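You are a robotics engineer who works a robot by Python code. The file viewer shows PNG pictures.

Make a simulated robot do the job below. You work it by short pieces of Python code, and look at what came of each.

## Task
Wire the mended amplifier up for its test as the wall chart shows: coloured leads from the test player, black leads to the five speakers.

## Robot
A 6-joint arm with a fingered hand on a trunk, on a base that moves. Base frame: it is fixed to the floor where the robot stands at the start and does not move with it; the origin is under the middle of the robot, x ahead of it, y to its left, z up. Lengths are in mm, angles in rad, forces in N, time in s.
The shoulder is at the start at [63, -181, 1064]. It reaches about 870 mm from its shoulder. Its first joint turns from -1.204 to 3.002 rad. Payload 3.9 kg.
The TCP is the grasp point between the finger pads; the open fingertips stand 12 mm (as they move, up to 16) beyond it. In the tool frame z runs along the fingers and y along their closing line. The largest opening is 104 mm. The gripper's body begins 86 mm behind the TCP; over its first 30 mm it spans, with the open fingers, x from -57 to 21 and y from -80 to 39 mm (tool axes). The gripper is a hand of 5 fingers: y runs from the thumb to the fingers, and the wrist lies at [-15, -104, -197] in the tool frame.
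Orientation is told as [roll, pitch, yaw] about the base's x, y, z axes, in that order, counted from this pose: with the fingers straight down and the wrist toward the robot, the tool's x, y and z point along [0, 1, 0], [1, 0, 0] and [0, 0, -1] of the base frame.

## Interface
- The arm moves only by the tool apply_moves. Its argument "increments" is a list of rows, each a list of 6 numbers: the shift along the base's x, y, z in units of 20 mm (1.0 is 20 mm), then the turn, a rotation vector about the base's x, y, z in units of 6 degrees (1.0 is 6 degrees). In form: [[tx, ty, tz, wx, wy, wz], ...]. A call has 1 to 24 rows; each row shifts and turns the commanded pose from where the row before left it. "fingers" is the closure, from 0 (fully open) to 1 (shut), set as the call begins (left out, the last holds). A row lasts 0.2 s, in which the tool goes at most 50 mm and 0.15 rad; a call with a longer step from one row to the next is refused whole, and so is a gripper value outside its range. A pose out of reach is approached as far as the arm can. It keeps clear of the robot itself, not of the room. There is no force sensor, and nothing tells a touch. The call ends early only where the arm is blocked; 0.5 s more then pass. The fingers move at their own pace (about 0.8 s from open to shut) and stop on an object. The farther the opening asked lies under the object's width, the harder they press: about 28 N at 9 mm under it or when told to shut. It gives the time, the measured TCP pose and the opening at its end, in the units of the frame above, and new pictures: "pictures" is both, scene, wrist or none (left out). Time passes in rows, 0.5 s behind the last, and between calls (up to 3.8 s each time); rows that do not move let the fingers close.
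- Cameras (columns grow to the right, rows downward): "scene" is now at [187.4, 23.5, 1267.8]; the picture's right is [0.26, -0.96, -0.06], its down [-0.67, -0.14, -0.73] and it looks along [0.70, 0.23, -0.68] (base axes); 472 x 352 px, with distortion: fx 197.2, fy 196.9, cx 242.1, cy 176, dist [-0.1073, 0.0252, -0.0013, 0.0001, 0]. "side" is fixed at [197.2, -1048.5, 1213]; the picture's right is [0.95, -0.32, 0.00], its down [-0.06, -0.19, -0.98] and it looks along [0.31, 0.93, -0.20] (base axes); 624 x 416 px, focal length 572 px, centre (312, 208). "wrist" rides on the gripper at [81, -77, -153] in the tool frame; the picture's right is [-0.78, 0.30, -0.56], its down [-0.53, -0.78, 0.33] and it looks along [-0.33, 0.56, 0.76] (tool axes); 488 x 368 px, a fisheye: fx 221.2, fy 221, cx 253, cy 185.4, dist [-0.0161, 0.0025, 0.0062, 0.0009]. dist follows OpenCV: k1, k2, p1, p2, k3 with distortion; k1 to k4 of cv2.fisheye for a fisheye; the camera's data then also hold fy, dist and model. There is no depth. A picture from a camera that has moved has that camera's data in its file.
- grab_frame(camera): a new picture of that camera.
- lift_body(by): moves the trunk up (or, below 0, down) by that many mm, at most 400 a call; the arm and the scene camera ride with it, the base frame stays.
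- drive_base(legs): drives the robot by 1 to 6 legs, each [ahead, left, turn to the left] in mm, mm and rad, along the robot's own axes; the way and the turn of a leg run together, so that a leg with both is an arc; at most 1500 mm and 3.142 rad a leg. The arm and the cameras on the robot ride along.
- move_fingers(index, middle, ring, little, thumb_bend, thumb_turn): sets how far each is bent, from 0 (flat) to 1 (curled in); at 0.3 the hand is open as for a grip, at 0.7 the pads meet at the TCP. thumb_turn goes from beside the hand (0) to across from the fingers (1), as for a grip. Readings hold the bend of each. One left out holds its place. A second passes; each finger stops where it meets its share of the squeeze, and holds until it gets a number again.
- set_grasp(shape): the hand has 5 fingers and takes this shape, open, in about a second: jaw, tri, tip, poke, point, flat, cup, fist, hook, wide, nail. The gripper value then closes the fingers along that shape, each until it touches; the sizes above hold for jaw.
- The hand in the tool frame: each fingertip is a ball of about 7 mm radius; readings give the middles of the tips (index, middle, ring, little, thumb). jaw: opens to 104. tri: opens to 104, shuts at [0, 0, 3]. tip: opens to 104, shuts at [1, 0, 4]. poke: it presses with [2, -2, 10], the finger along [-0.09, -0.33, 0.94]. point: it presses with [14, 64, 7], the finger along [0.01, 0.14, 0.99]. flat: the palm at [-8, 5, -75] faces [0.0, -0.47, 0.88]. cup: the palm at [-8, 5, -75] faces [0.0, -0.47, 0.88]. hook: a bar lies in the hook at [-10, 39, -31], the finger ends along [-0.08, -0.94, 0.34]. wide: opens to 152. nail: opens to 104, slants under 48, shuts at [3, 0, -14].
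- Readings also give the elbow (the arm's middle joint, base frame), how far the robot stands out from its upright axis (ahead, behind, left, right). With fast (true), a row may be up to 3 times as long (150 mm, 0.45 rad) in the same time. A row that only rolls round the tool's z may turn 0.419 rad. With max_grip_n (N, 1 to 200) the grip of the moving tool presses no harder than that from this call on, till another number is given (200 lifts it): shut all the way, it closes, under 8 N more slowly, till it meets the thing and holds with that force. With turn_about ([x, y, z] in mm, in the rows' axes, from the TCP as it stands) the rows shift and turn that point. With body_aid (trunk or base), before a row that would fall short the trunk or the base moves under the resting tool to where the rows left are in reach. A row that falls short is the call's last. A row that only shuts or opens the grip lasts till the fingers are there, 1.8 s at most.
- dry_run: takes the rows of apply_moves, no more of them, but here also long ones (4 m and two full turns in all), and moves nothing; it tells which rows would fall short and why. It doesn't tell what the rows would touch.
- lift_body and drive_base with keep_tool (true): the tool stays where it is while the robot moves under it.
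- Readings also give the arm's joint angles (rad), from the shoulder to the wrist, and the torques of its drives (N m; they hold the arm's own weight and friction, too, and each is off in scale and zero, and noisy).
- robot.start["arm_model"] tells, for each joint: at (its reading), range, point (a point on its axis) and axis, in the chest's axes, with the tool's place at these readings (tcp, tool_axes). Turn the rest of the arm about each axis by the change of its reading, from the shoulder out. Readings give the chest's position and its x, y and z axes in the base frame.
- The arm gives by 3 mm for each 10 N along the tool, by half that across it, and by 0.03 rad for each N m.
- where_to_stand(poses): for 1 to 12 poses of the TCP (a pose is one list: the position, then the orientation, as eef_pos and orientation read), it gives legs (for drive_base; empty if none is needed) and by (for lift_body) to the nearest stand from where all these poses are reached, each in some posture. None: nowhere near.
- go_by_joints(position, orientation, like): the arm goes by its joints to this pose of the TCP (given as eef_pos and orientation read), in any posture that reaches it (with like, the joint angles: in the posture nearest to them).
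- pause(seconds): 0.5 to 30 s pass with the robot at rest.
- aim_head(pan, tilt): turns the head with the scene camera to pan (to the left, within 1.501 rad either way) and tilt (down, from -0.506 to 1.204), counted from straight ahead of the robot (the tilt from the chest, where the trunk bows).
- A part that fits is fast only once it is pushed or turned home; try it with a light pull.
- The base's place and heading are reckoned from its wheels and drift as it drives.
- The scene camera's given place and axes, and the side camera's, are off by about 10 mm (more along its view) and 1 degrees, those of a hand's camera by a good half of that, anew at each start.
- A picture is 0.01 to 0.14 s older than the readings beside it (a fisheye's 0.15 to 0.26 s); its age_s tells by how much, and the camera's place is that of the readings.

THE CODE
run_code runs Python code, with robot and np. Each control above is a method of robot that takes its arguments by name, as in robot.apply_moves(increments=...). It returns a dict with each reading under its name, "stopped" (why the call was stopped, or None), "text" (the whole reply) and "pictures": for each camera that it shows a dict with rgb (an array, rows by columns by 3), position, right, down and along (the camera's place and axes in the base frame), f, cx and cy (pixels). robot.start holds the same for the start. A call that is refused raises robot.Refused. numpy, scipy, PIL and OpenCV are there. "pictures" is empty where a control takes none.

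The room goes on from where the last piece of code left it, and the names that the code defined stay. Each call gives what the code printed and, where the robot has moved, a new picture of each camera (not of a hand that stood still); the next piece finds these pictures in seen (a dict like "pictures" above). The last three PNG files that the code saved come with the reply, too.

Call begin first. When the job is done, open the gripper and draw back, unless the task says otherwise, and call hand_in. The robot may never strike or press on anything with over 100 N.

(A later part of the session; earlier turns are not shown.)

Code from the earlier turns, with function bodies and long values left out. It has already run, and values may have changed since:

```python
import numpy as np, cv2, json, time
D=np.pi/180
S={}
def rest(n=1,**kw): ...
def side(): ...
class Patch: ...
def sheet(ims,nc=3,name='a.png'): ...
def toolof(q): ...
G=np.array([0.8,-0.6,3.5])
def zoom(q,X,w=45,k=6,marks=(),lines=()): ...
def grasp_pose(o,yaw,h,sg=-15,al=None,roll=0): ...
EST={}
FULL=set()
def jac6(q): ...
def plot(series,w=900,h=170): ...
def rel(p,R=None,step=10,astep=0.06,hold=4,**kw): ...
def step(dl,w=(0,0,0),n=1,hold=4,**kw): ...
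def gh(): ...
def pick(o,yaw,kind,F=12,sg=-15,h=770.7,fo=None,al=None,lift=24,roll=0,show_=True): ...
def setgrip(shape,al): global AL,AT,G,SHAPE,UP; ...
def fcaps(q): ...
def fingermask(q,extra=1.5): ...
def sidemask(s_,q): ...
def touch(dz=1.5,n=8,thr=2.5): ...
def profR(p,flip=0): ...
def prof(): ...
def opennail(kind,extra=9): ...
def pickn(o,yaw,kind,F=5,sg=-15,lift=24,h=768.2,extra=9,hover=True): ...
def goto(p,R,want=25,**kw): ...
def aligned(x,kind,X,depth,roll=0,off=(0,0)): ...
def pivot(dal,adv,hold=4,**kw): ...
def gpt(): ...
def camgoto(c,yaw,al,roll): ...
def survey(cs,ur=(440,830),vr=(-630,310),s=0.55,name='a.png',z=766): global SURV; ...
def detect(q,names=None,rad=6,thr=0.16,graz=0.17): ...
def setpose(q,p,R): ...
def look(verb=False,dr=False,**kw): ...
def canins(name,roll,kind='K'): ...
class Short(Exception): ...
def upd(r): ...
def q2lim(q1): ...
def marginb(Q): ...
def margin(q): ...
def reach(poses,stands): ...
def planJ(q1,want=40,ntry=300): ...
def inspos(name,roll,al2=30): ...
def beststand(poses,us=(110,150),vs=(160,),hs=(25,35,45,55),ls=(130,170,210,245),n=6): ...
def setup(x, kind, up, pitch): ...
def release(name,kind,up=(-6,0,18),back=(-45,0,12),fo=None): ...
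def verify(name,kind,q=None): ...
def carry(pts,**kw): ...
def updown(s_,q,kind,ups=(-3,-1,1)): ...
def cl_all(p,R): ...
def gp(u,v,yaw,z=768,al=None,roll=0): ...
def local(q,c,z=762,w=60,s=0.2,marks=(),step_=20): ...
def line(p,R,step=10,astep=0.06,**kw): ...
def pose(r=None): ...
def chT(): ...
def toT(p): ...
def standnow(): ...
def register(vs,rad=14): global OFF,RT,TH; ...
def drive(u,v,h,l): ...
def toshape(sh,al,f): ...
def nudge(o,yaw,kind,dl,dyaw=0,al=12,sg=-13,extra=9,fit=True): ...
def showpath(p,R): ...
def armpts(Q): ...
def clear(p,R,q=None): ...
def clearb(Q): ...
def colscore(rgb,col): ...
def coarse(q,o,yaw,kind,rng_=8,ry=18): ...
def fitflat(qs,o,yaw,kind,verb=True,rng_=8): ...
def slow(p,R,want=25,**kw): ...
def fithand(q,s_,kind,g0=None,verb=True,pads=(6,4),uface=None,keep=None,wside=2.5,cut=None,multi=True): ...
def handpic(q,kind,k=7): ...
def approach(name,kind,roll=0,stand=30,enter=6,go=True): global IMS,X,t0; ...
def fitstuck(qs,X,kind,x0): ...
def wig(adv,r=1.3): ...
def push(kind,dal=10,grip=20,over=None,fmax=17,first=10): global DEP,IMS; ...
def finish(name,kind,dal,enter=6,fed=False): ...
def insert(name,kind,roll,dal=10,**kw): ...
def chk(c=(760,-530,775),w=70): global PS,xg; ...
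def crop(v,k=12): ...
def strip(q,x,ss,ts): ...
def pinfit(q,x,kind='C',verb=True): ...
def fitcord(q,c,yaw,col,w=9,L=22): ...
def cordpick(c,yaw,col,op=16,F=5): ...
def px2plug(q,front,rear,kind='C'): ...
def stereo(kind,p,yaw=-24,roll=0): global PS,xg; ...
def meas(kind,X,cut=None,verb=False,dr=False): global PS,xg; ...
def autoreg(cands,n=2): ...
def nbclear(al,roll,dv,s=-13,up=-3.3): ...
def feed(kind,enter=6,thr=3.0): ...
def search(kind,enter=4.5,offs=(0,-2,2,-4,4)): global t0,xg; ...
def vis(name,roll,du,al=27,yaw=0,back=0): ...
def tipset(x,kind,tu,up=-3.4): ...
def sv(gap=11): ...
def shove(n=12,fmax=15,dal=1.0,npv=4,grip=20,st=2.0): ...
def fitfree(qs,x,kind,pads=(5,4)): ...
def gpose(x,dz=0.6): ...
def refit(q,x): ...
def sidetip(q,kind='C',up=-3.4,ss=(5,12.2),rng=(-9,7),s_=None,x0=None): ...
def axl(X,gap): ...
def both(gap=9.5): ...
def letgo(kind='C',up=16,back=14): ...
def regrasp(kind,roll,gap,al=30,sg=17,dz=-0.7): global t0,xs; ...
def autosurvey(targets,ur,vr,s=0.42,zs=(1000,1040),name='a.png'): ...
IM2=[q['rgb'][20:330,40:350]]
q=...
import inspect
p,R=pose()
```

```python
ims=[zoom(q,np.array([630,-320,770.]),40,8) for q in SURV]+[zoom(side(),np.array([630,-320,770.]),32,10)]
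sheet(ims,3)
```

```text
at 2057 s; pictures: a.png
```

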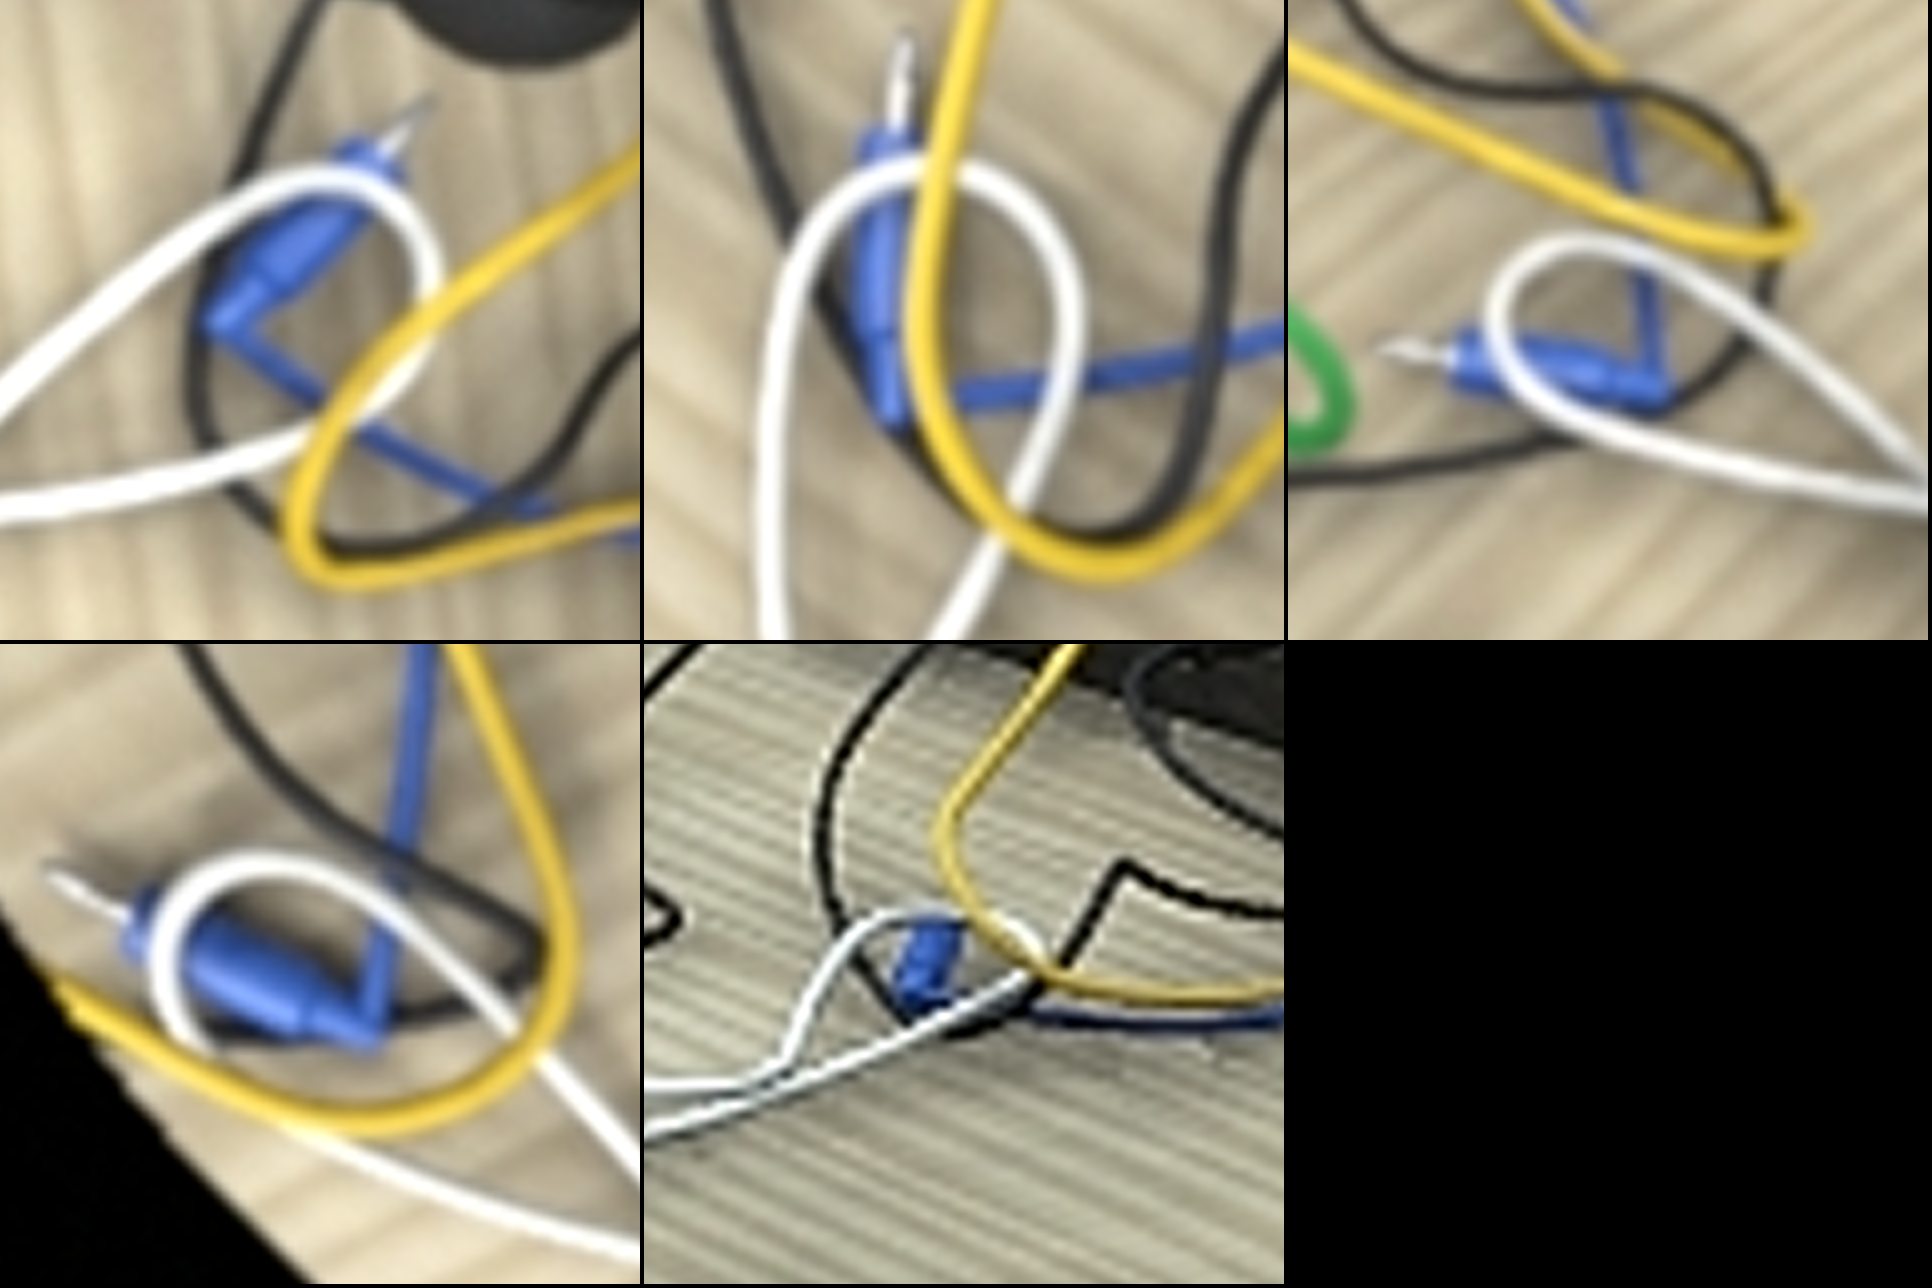

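```python
COL='white'; setgrip('nail',27)
o=np.array([532,-253.]); yaw=43*D
P=[grasp_pose(o,yaw,767.9,-17)]; P.append((P[0][0]+[0,0,26],P[0][1]))
P+= [gp(570,-200,30,800,27),gp(620,-100,0,830,27),gp(705,-38,-27,853,27,-10)]+inspos('inFL',-14)
print(reach(P,[standnow()])[0])
beststand(P,us=(110,140),vs=(60,120,170),hs=(20,30,40),ls=(170,210,245))
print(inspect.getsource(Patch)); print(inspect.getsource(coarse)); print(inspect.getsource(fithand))
```

```text
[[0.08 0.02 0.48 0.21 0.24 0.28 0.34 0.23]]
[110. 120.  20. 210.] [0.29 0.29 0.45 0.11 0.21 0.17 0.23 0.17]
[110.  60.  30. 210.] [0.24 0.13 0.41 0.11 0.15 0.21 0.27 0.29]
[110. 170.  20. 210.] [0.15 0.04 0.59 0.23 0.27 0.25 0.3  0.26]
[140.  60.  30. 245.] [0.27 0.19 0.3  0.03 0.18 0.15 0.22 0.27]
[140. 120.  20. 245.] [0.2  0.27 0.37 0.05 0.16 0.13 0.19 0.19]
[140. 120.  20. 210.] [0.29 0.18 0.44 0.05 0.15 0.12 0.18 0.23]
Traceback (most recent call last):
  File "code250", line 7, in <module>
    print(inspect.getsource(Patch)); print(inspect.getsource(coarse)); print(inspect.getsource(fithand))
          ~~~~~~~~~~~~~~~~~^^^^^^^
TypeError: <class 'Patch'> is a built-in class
at 2057 s; pictures: none, as the robot has not moved
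```

```python
beststand(P,us=(110,),vs=(120,135,150),hs=(17,20,23),ls=(200,215,230))
goto(*gp(560,-200,40,900,15))
drive(110,135,20,215)
autoreg([(u,v,y,z,al) for z,al in ((900,10),(890,20),(900,25)) for u,v,y in ((670,-40,25),(660,0,40),(650,-60,10),(650,40,20))])
print(standnow())
```

```text
[110. 150.  20. 215.] [0.2  0.26 0.54 0.18 0.24 0.22 0.27 0.2 ]
[110. 135.  23. 230.] [0.21 0.25 0.5  0.17 0.26 0.23 0.29 0.16]
[110. 150.  23. 230.] [0.17 0.15 0.55 0.21 0.28 0.25 0.31 0.19]
[110. 135.  20. 200.] [0.27 0.2  0.53 0.15 0.22 0.19 0.25 0.26]
[110. 135.  23. 215.] [0.24 0.15 0.54 0.18 0.25 0.23 0.29 0.26]
[110. 120.  23. 215.] [0.28 0.21 0.49 0.15 0.24 0.21 0.27 0.22]
no IK [ 561.35 -199.52  885.35]
(110.9, 134.3, 0.34537205881299676, 215.0) [ 533.44 -578.93  819.7 ]
at (670, -40, 25, 900, 10)
at (650, -60, 10, 900, 10)
reg 6 [-1.18 -0.96 -0.36 -2.2   0.24 -0.86] 0.07
reg 5 [-1.09  0.44 -0.96 -1.58  1.69 -2.2 ] 0.07
turn mrad 0.1 shift [0.69 1.02 0.18] (111.5, 135.3, 0.34546509799995884, 215.0)
(111.5, 135.3, 0.34546509799995884, 215.0)
at 2068 s; pictures: scene, wrist, side
```

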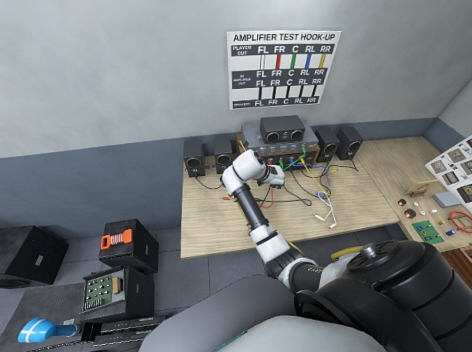

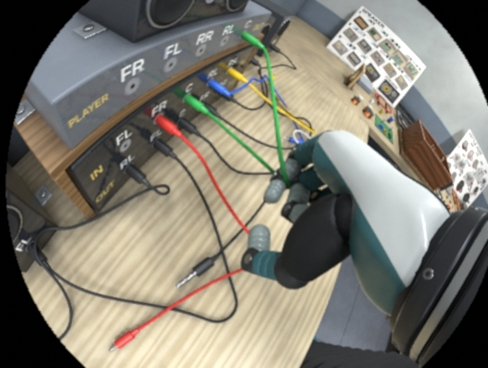

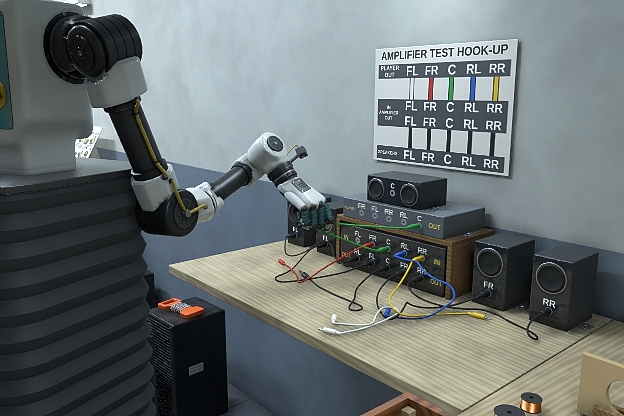

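```python
COL='white'; setgrip('nail',27)
goto(*gp(540,-200,40,830,27))
xg=pickn(o,yaw,'C',sg=-17,lift=20,h=767.9)
```

```text
flat [ 531.5 -250.9  764.9] [42.5 -0. ] rms 0.88 coarse 0.77 [-0.5 -1.9]
flat [ 532.8 -250.7  764.9] [42.6 -0. ] rms 1.39 coarse 0.84 [0.4 0.1]
at [-1.62  0.92  0.17 -0.08 -0.2   0.08] 768.1 -3.4
shut 5.5 [3.6, 7.8, -14.2] [2.9, -13.2, -15.1] 768.1 [-0.44 -0.49  0.13]
hand s=-16.1 y=-1.5 up=-3.2 yaw=1.1 pitch=-0.0 tip [29.9 -0.9 -3.2] rms 1.14
lifted 5.7 [3.6, 7.8, -14.2] [2.9, -13.2, -15.1]
hand s=-15.9 y=-3.2 up=-3.2 yaw=2.4 pitch=-0.0 tip [29.7 -2.  -3.2] rms 1.25
at 2082 s; pictures: scene, wrist, side, a.png
```

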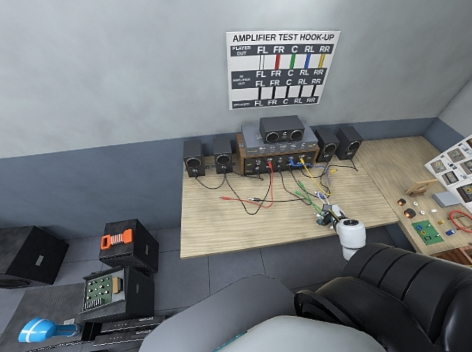

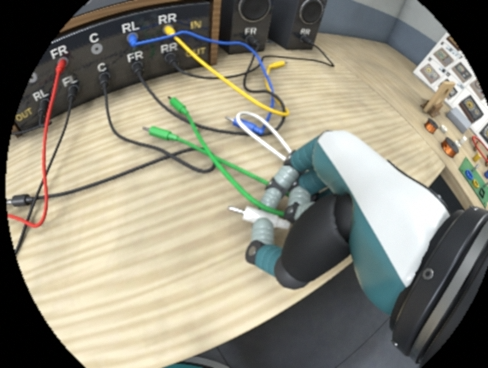

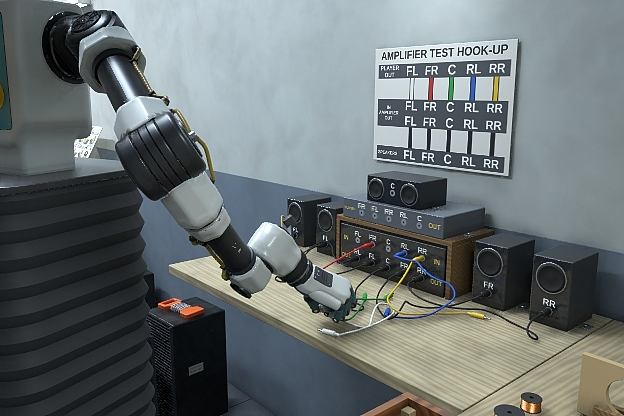

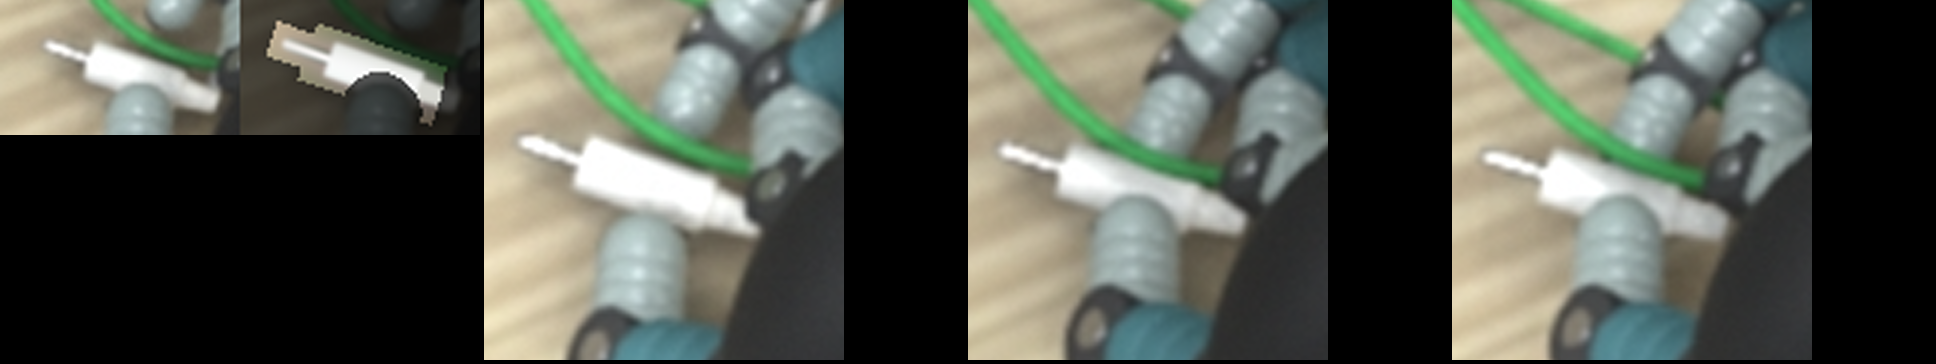

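```python
FULL.discard('inC'); FULL.discard('plC')
q=look(); s_=side()
sheet([cv2.resize(q['rgb'],None,fx=2.5,fy=2.5,interpolation=cv2.INTER_CUBIC),zoom(s_,np.array([620,-230,800.]),75,6)],2)
print(gpt(),S['fingertips'],S['opening'])
```

```text
[ 520.13 -261.07  787.78] [[3.6, 7.8, -14.2], [-7.8, -4.5, -53.8], [-24.9, -6.1, -60.8], [-35.9, -7.2, -67.8], [2.9, -13.2, -15.1]] 5.7
at 2082 s; pictures: a.png
```

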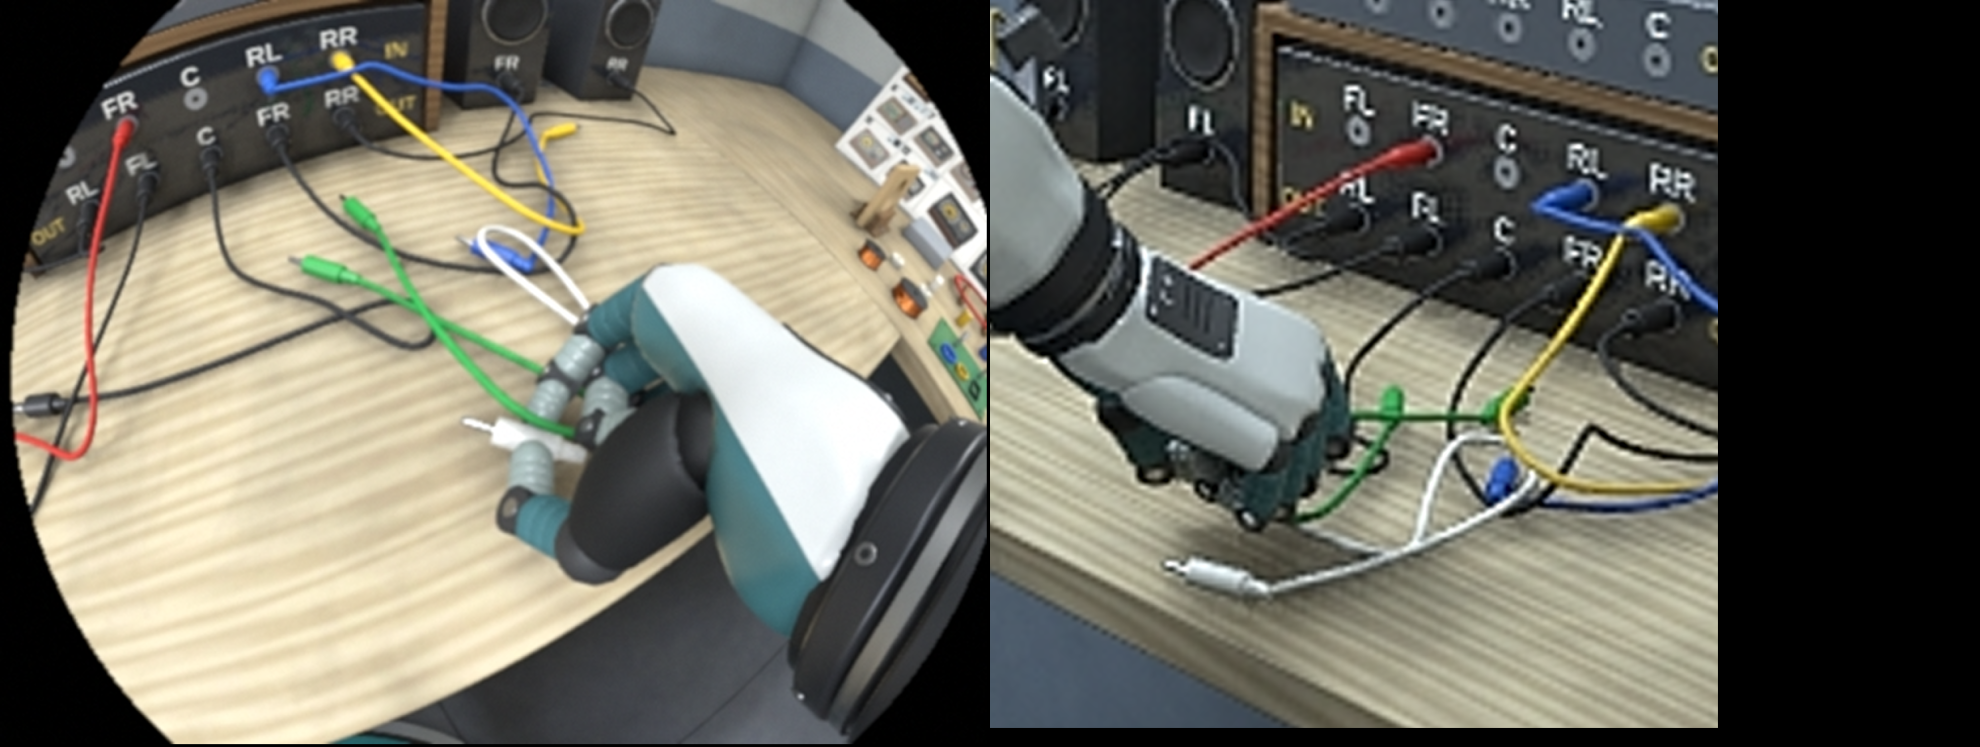

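```python
step([0,0,-18],n=3); look(); print(gh())
rest(5,fingers=0.72,max_grip_n=200); q1=look()
step([4,3,12],n=2); q2=look()
rest(5,fingers=0.4,max_grip_n=200); step([10,10,20],n=3); q3=look()
sheet([zoom(q,toolof(q)[0]+toolof(q)[1]@G,80,4) for q in (q1,q2,q3)]+[zoom(side(),gpt(),40,8)],2)
```

```text
770.1
at 2090 s; pictures: scene, wrist, side, a.png
```

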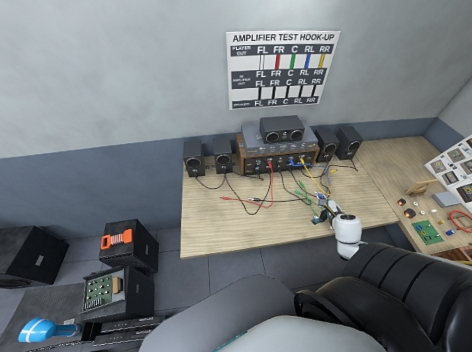

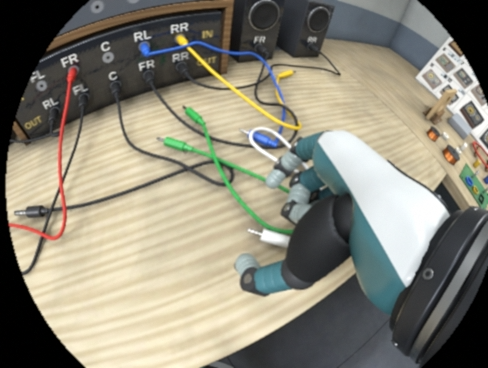

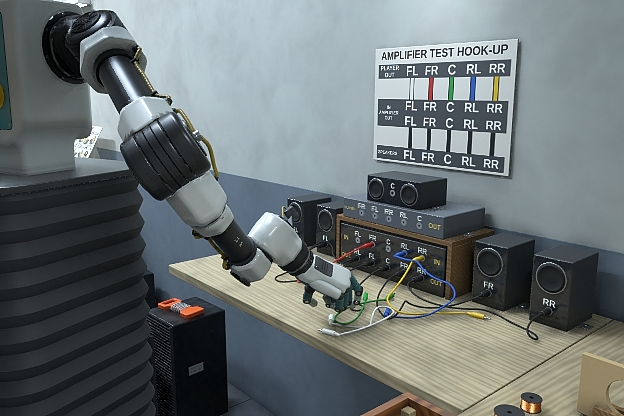

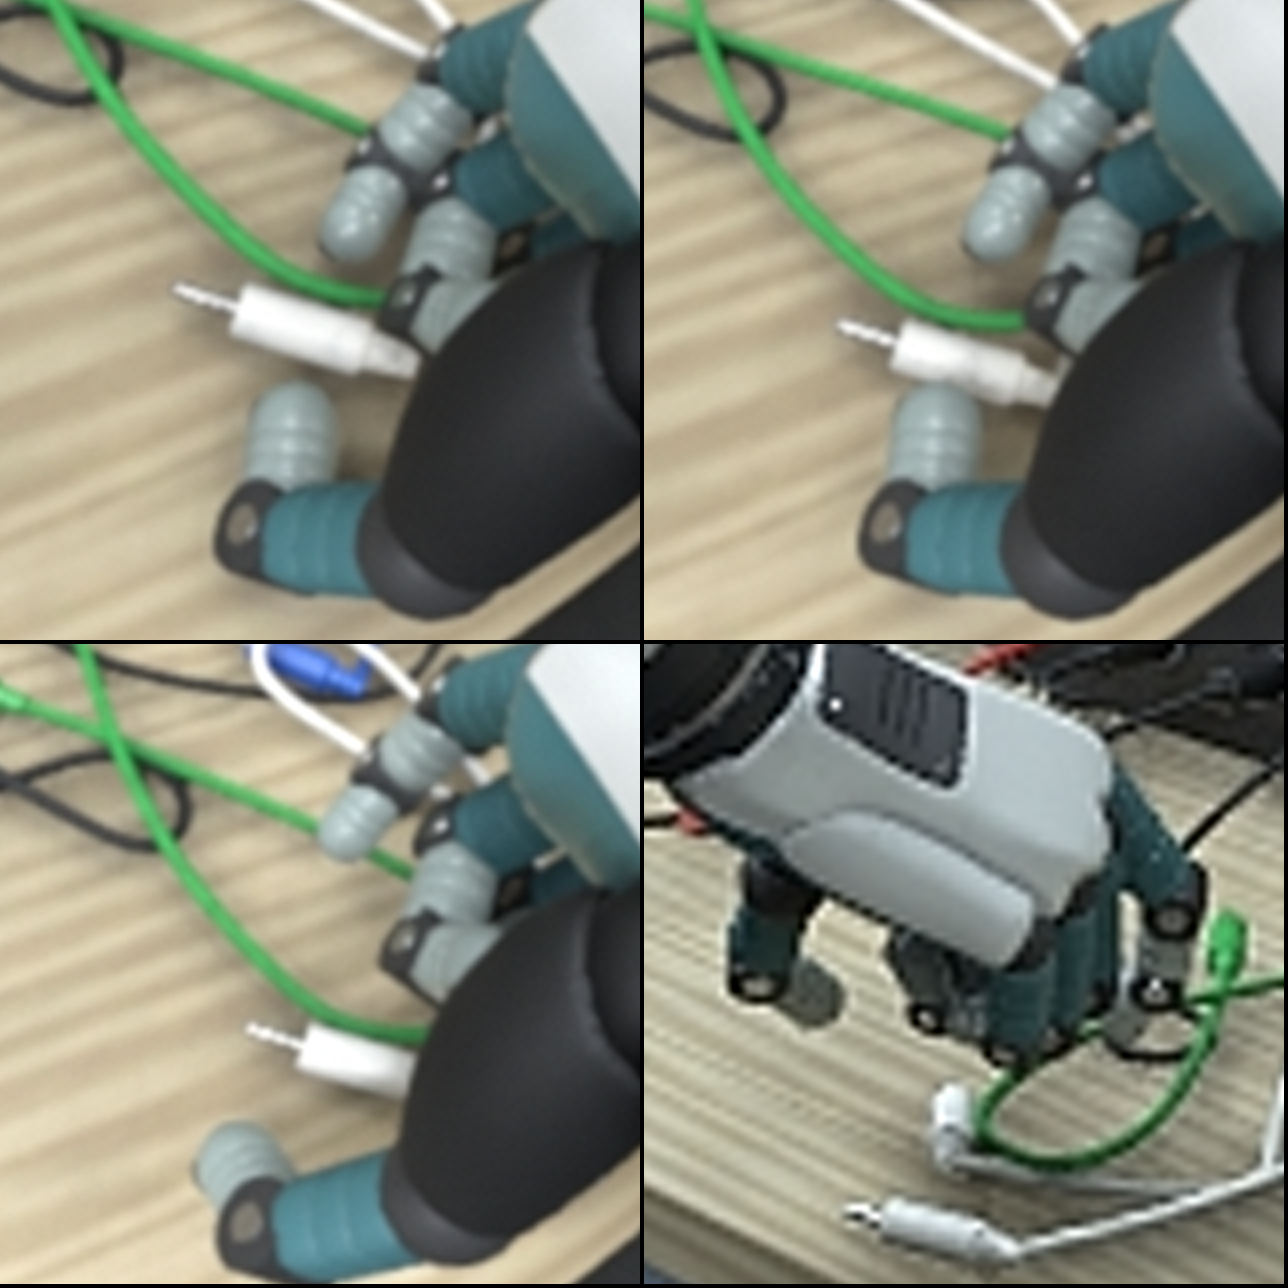

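```python
line(*gp(540,-220,40,835,20))
autosurvey([(560,-250),(650,-220),(600,-60)],ur=(440,830),vr=(-400,60),s=0.35)
```

```text
[([560, -250, 1000], 90, 10, 20), ([650, -220, 1000], 50, -5, 10), ([600, -60, 1000], 50, -5, 10)]
at 2102 s; pictures: scene, wrist, side, a.png
```

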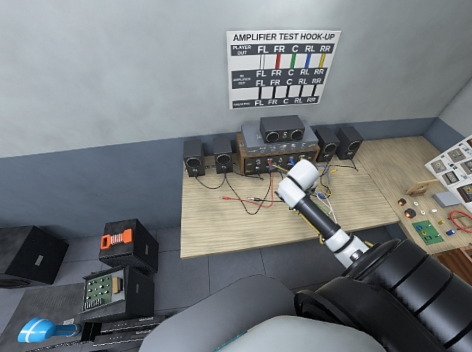

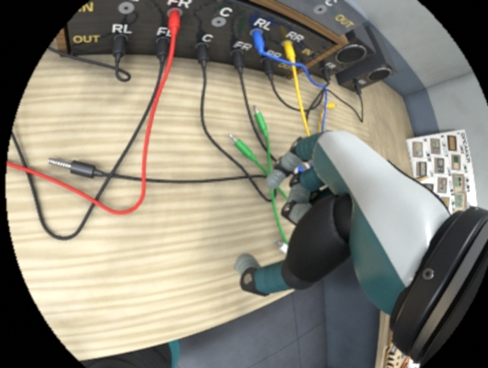

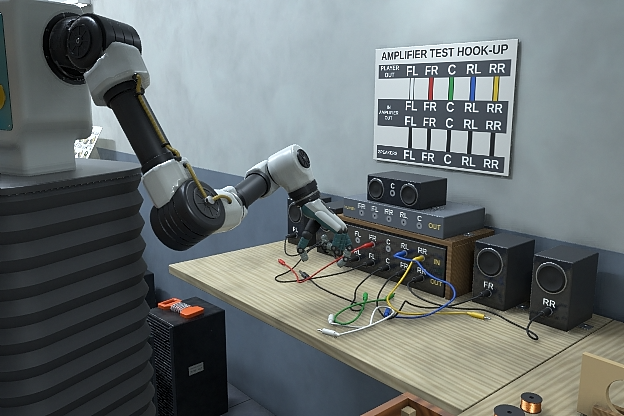

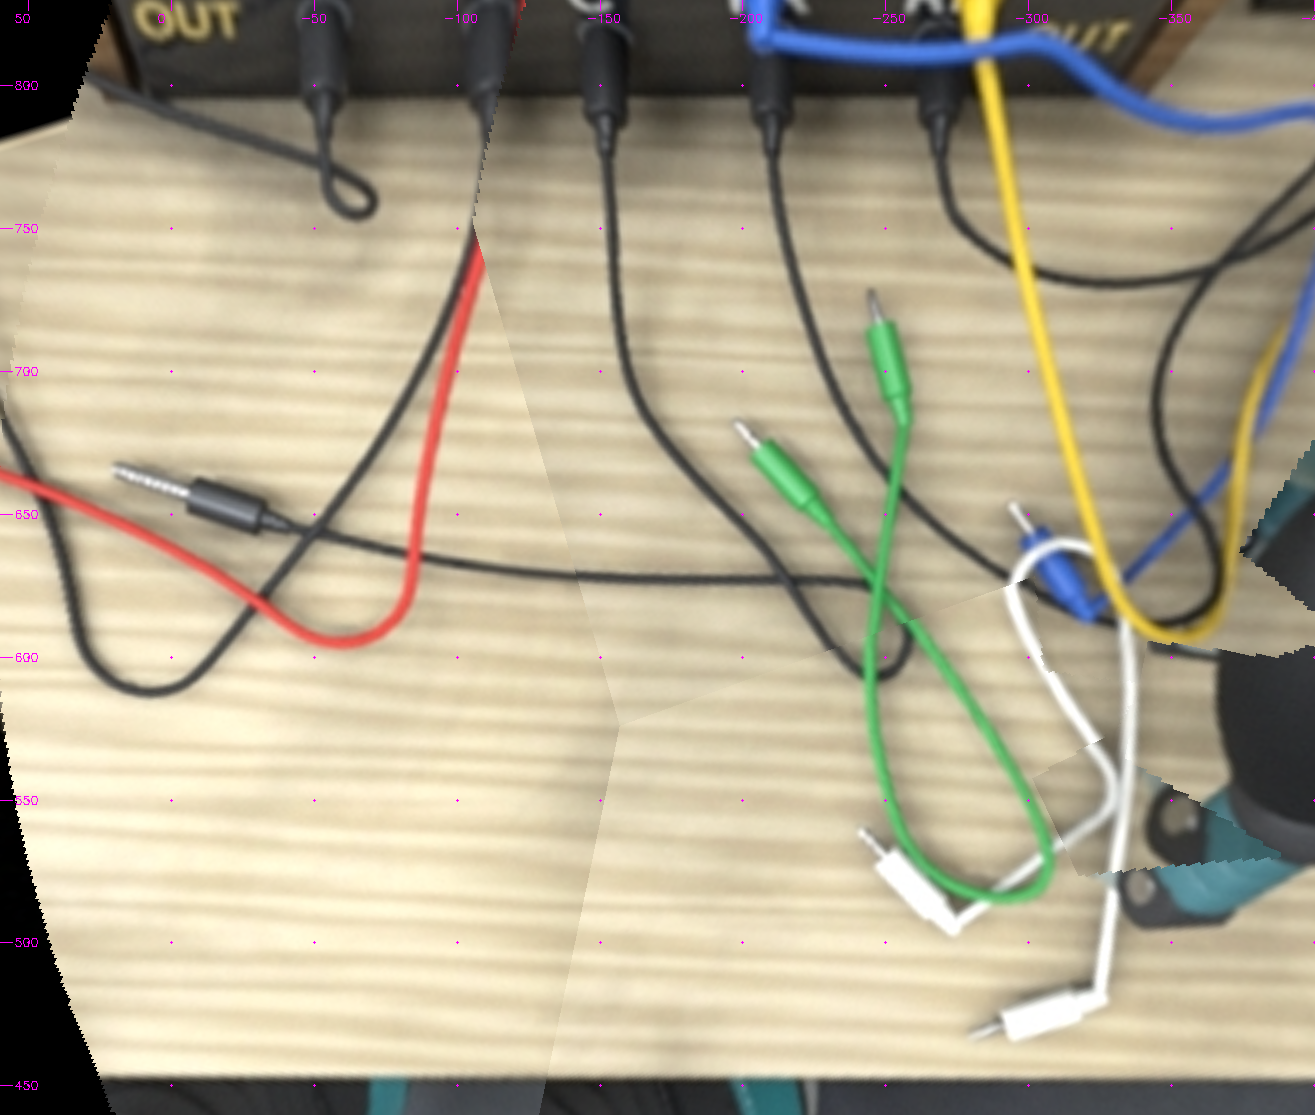

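```python
COL='green'; setgrip('nail',27)
o=np.array([673,-206.]); yaw=42*D
P=[grasp_pose(o,yaw,767.9,-17)]; P.append((P[0][0]+[0,0,26],P[0][1]))
P+= [gp(680,-180,10,830,27),gp(705,-142,-27,853,27,-10)]+inspos('inC',-14)+inspos('inC',-8)
print(reach(P,[standnow()])[0])
for p,R in P: print(clear(p,R))
```

```text
[[0.42 0.49 0.42 0.33 0.36 0.41 0.3  0.38 0.42 0.39]]
(2.7, 16)
(28.7, 16)
(64.8, 16)
(30.9, 0)
(58.6, 0)
(29.8, 0)
(-0.3, 16)
(61.1, 0)
(27.2, 0)
(-0.3, 16)
at 2102 s; pictures: none, as the robot has not moved
```

```python
print(gpt())
rest(3,fingers=0.8,max_grip_n=200)
line(*gp(660,-200,42,850,20))
line(*gp(660,-217,42,815,27))
xg=pickn(o,yaw,'C',sg=-17,lift=20,h=767.9)
```

```text
[ 586.32 -159.25  863.21]
flat [ 673.4 -204.   764.9] [43.4  0. ] rms 0.96 coarse 0.85 [0.4 0. ]
flat [ 673.7 -204.1  764.9] [42.6  0. ] rms 1.09 coarse 0.84 [ 0.3 -0.1]
at [ 1.71  0.17  1.04  0.31 -0.11  0.29] 768.9 -3.3
shut 5.6 [4.3, 7.2, -14.7] [3.5, -11.6, -16.3] 768.8 [-0.27 -0.02 -2.75]
hand s=-15.2 y=-1.3 up=-3.9 yaw=-0.2 pitch=0.0 tip [28.9 -1.4 -3.9] rms 0.81
lifted 5.5 [4.3, 7.2, -14.7] [2.0, -12.3, -15.6]
hand s=-14.7 y=-1.8 up=-3.9 yaw=3.3 pitch=0.0 tip [28.5 -0.2 -3.9] rms 0.91
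at 2118 s; pictures: scene, wrist, side, a.png
```

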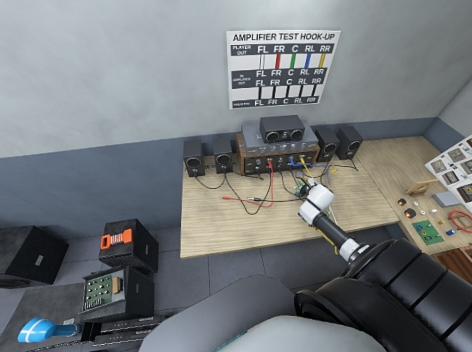

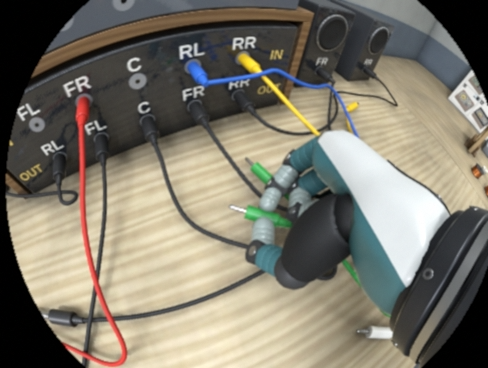

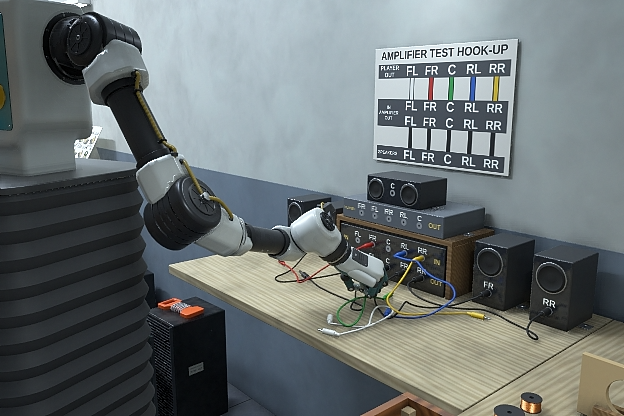

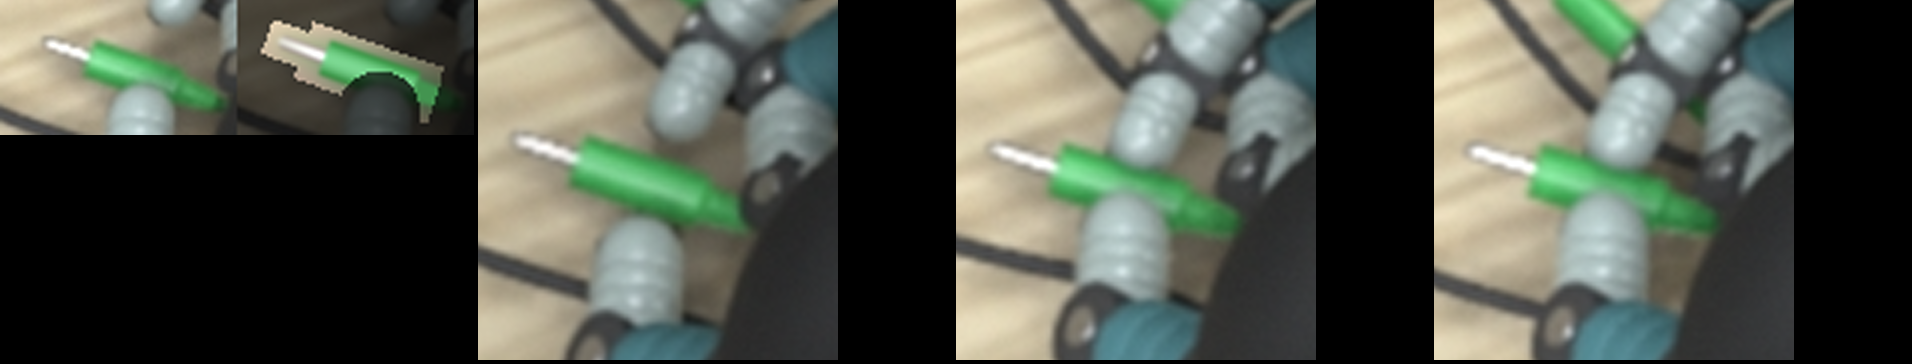

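```python
rest(4,fingers=1.0,max_grip_n=8); q=look(); xg=pinfit(q,xg); im0=handpic(q,'C',4)
line(*gp(675,-195,25,820,27)); line(*gp(695,-165,-5,852,27,-5)); line(*gp(705,-150,-27,856,27,-10)); rest(3)
q=look(); print(S['opening']); xg=pinfit(q,setup(xg,'C',-4.3,2)); x_,im=sidetip(q,up=-4.3)
sheet([im0,handpic(q,'C',4),im],3)
```

```text
pin s=-15.4 y=-1.3 up=-3.9 yaw=-2.0 pitch=0.0 tip [29.  -2.3 -3.9] body off -0.06 w 11.0
4.4
pin s=-15.2 y=-1.8 up=-4.3 yaw=0.7 pitch=2.0 tip [29.  -1.5 -3.3] body off -0.12 w 10.9
side: tip up -3.0 contrast 179/3 s=-15.1 y=-1.8 up=-4.3 yaw=0.4 pitch=2.6 tip [29.  -1.6 -3. ]
at 2129 s; pictures: scene, wrist, side, a.png
```

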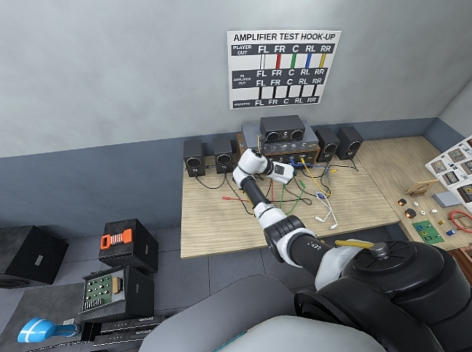

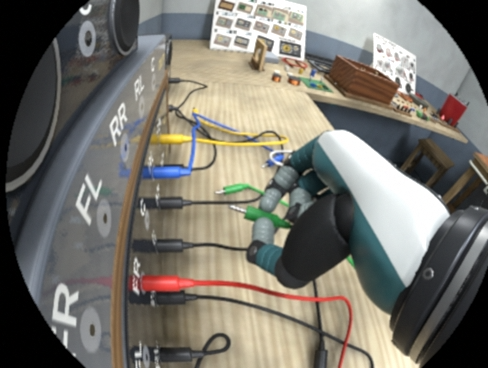

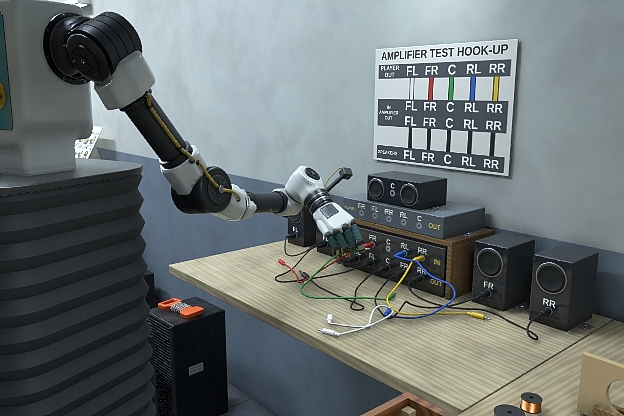

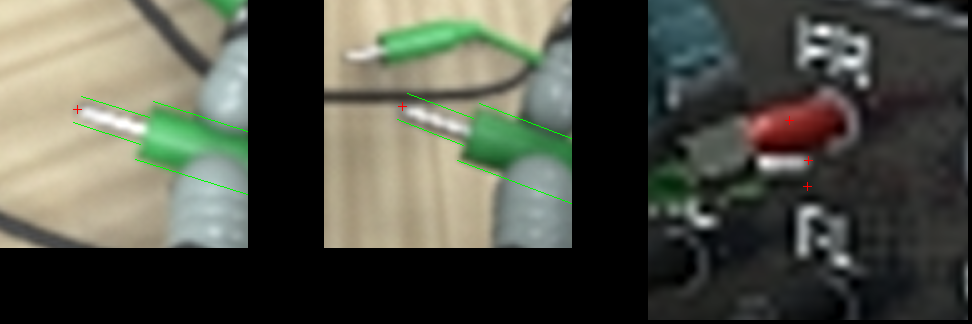

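```python
xg=tipset(x_,'C',-3.4,-4.6)
approach('inC','C',roll=-14,stand=38,go=False)
print(S['opening'])
ok=feed('C',5.5,thr=2.8); print(ok,S['opening']); both()
```

```text
pin s=-15.6 y=-0.4 up=-4.6 yaw=-2.4 pitch=2.4 tip [29.5 -1.6 -3.4] body off 0.13 w 12.7
[-40.25  -0.45  -0.02] [ 1.    0.04 -0.02] 7 True
[-31.86  -0.25  -0.13] [ 1.    0.02 -0.  ] 5 True
[-11.   0.   0.] [ 1.    0.02 -0.  ] 0 [0. 0. 0.]
[-4.  0.  0.] [ 1.    0.02 -0.  ] 0 [0. 0. 0.]
4.4
feed -0.5:[ 1.  -0.4 -0.1] 1.1:[ 1.1 -0.   0.2] 2.7:[ 2.6 -0.3  0. ] 4.3:[3.9 0.2 0.2]
False 3.8
at 2143 s; pictures: scene, wrist, side, a.png, b.png
```

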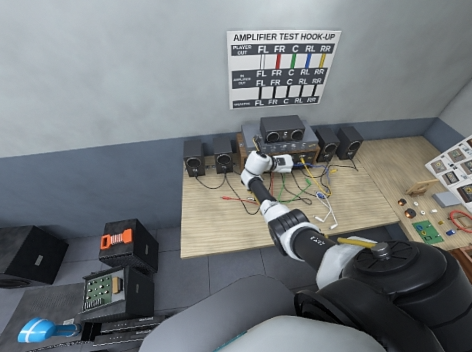

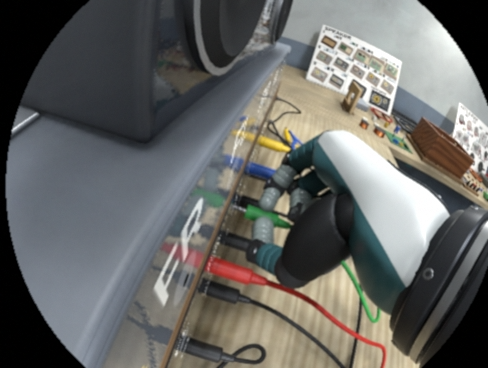

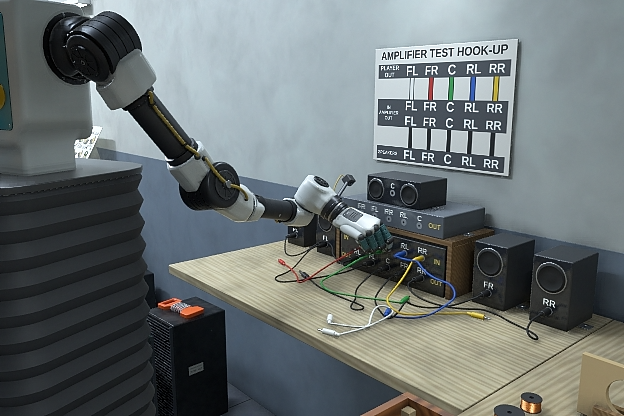

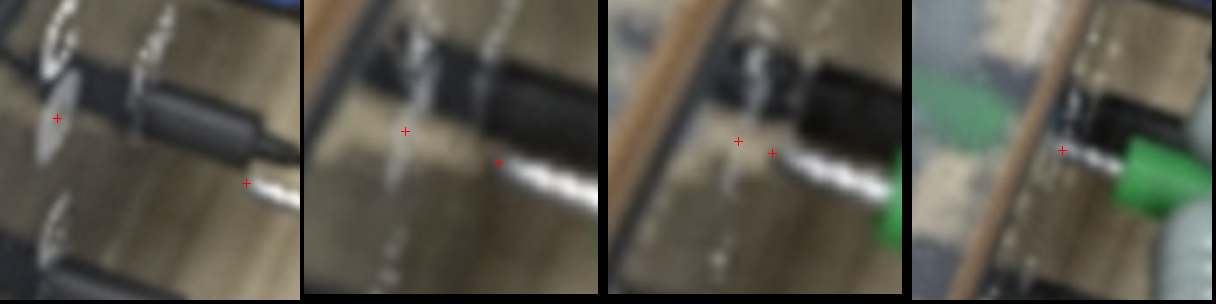

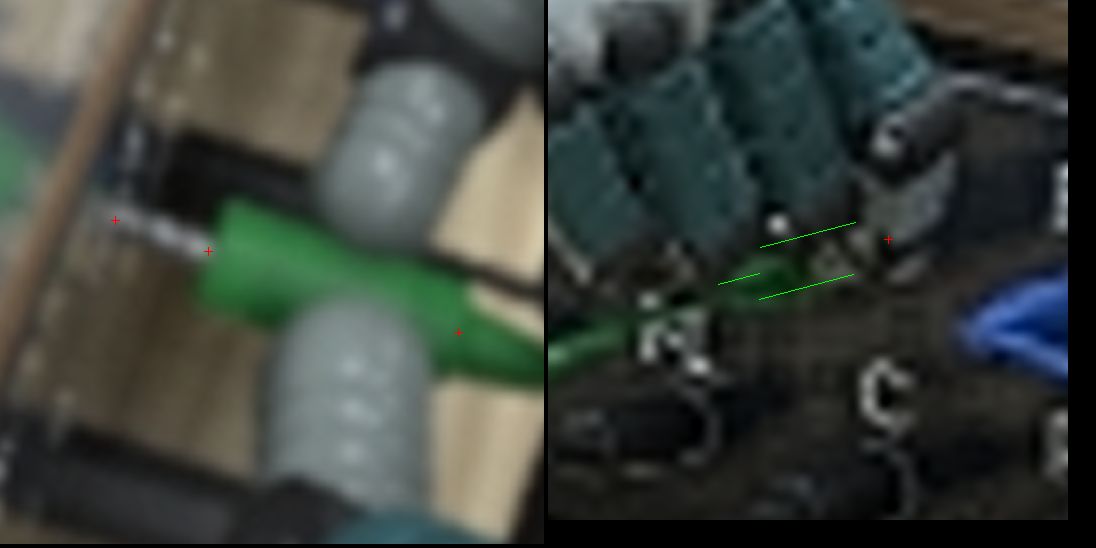

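```python
step([0,0,0.7],hold=2)
F=shove(n=3,fmax=12.5,dal=1.2,grip=17); both(6)
```

```text
-23:1.7 [ 1.7 -0.9  0.4] 2.7 [19. 20. 10.]
at 2148 s; pictures: scene, wrist, side, c.png, b.png
```

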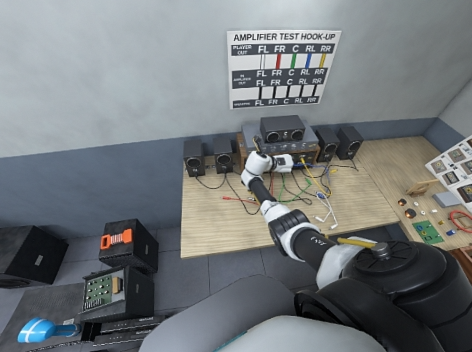

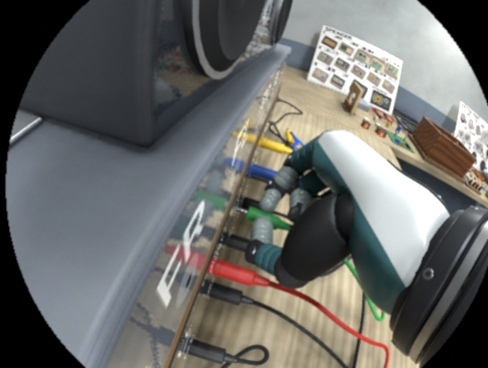

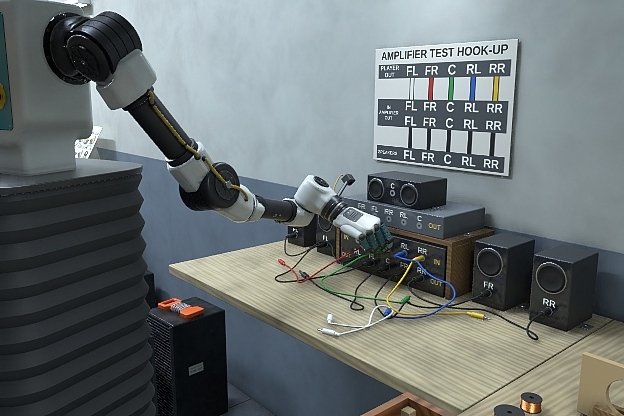

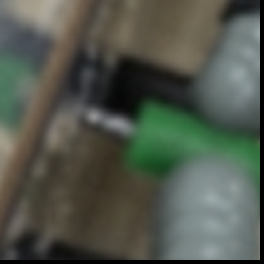

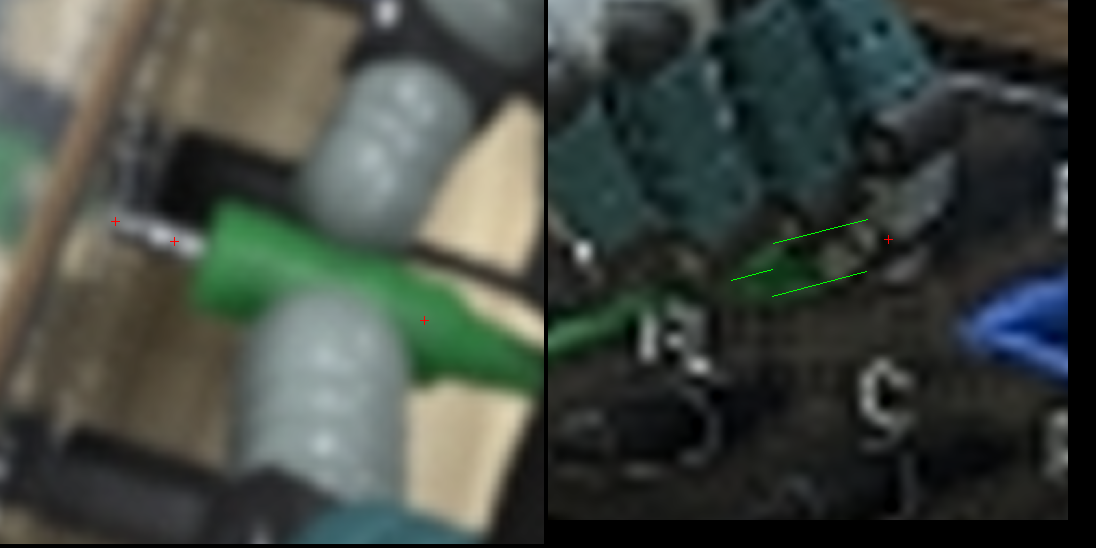

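```python
letgo(); ok=regrasp('C',-12,9.0); print(ok)
```

```text
gap 9.9 yaw 0.5 pitch 4.3 [1.09 1.67] 1.8618521932838372
gap 8.8 yaw 5.8 pitch 10.4 [-0.18 -0.35] 1.7938721734733198
5 [ 0.04 -0.36 -0.6 ]
held 5.9
[1.2 4.2 2.7] 5.8 [-25.14  -0.39  -0.66]
True
at 2166 s; pictures: scene, wrist, side, a.png
```

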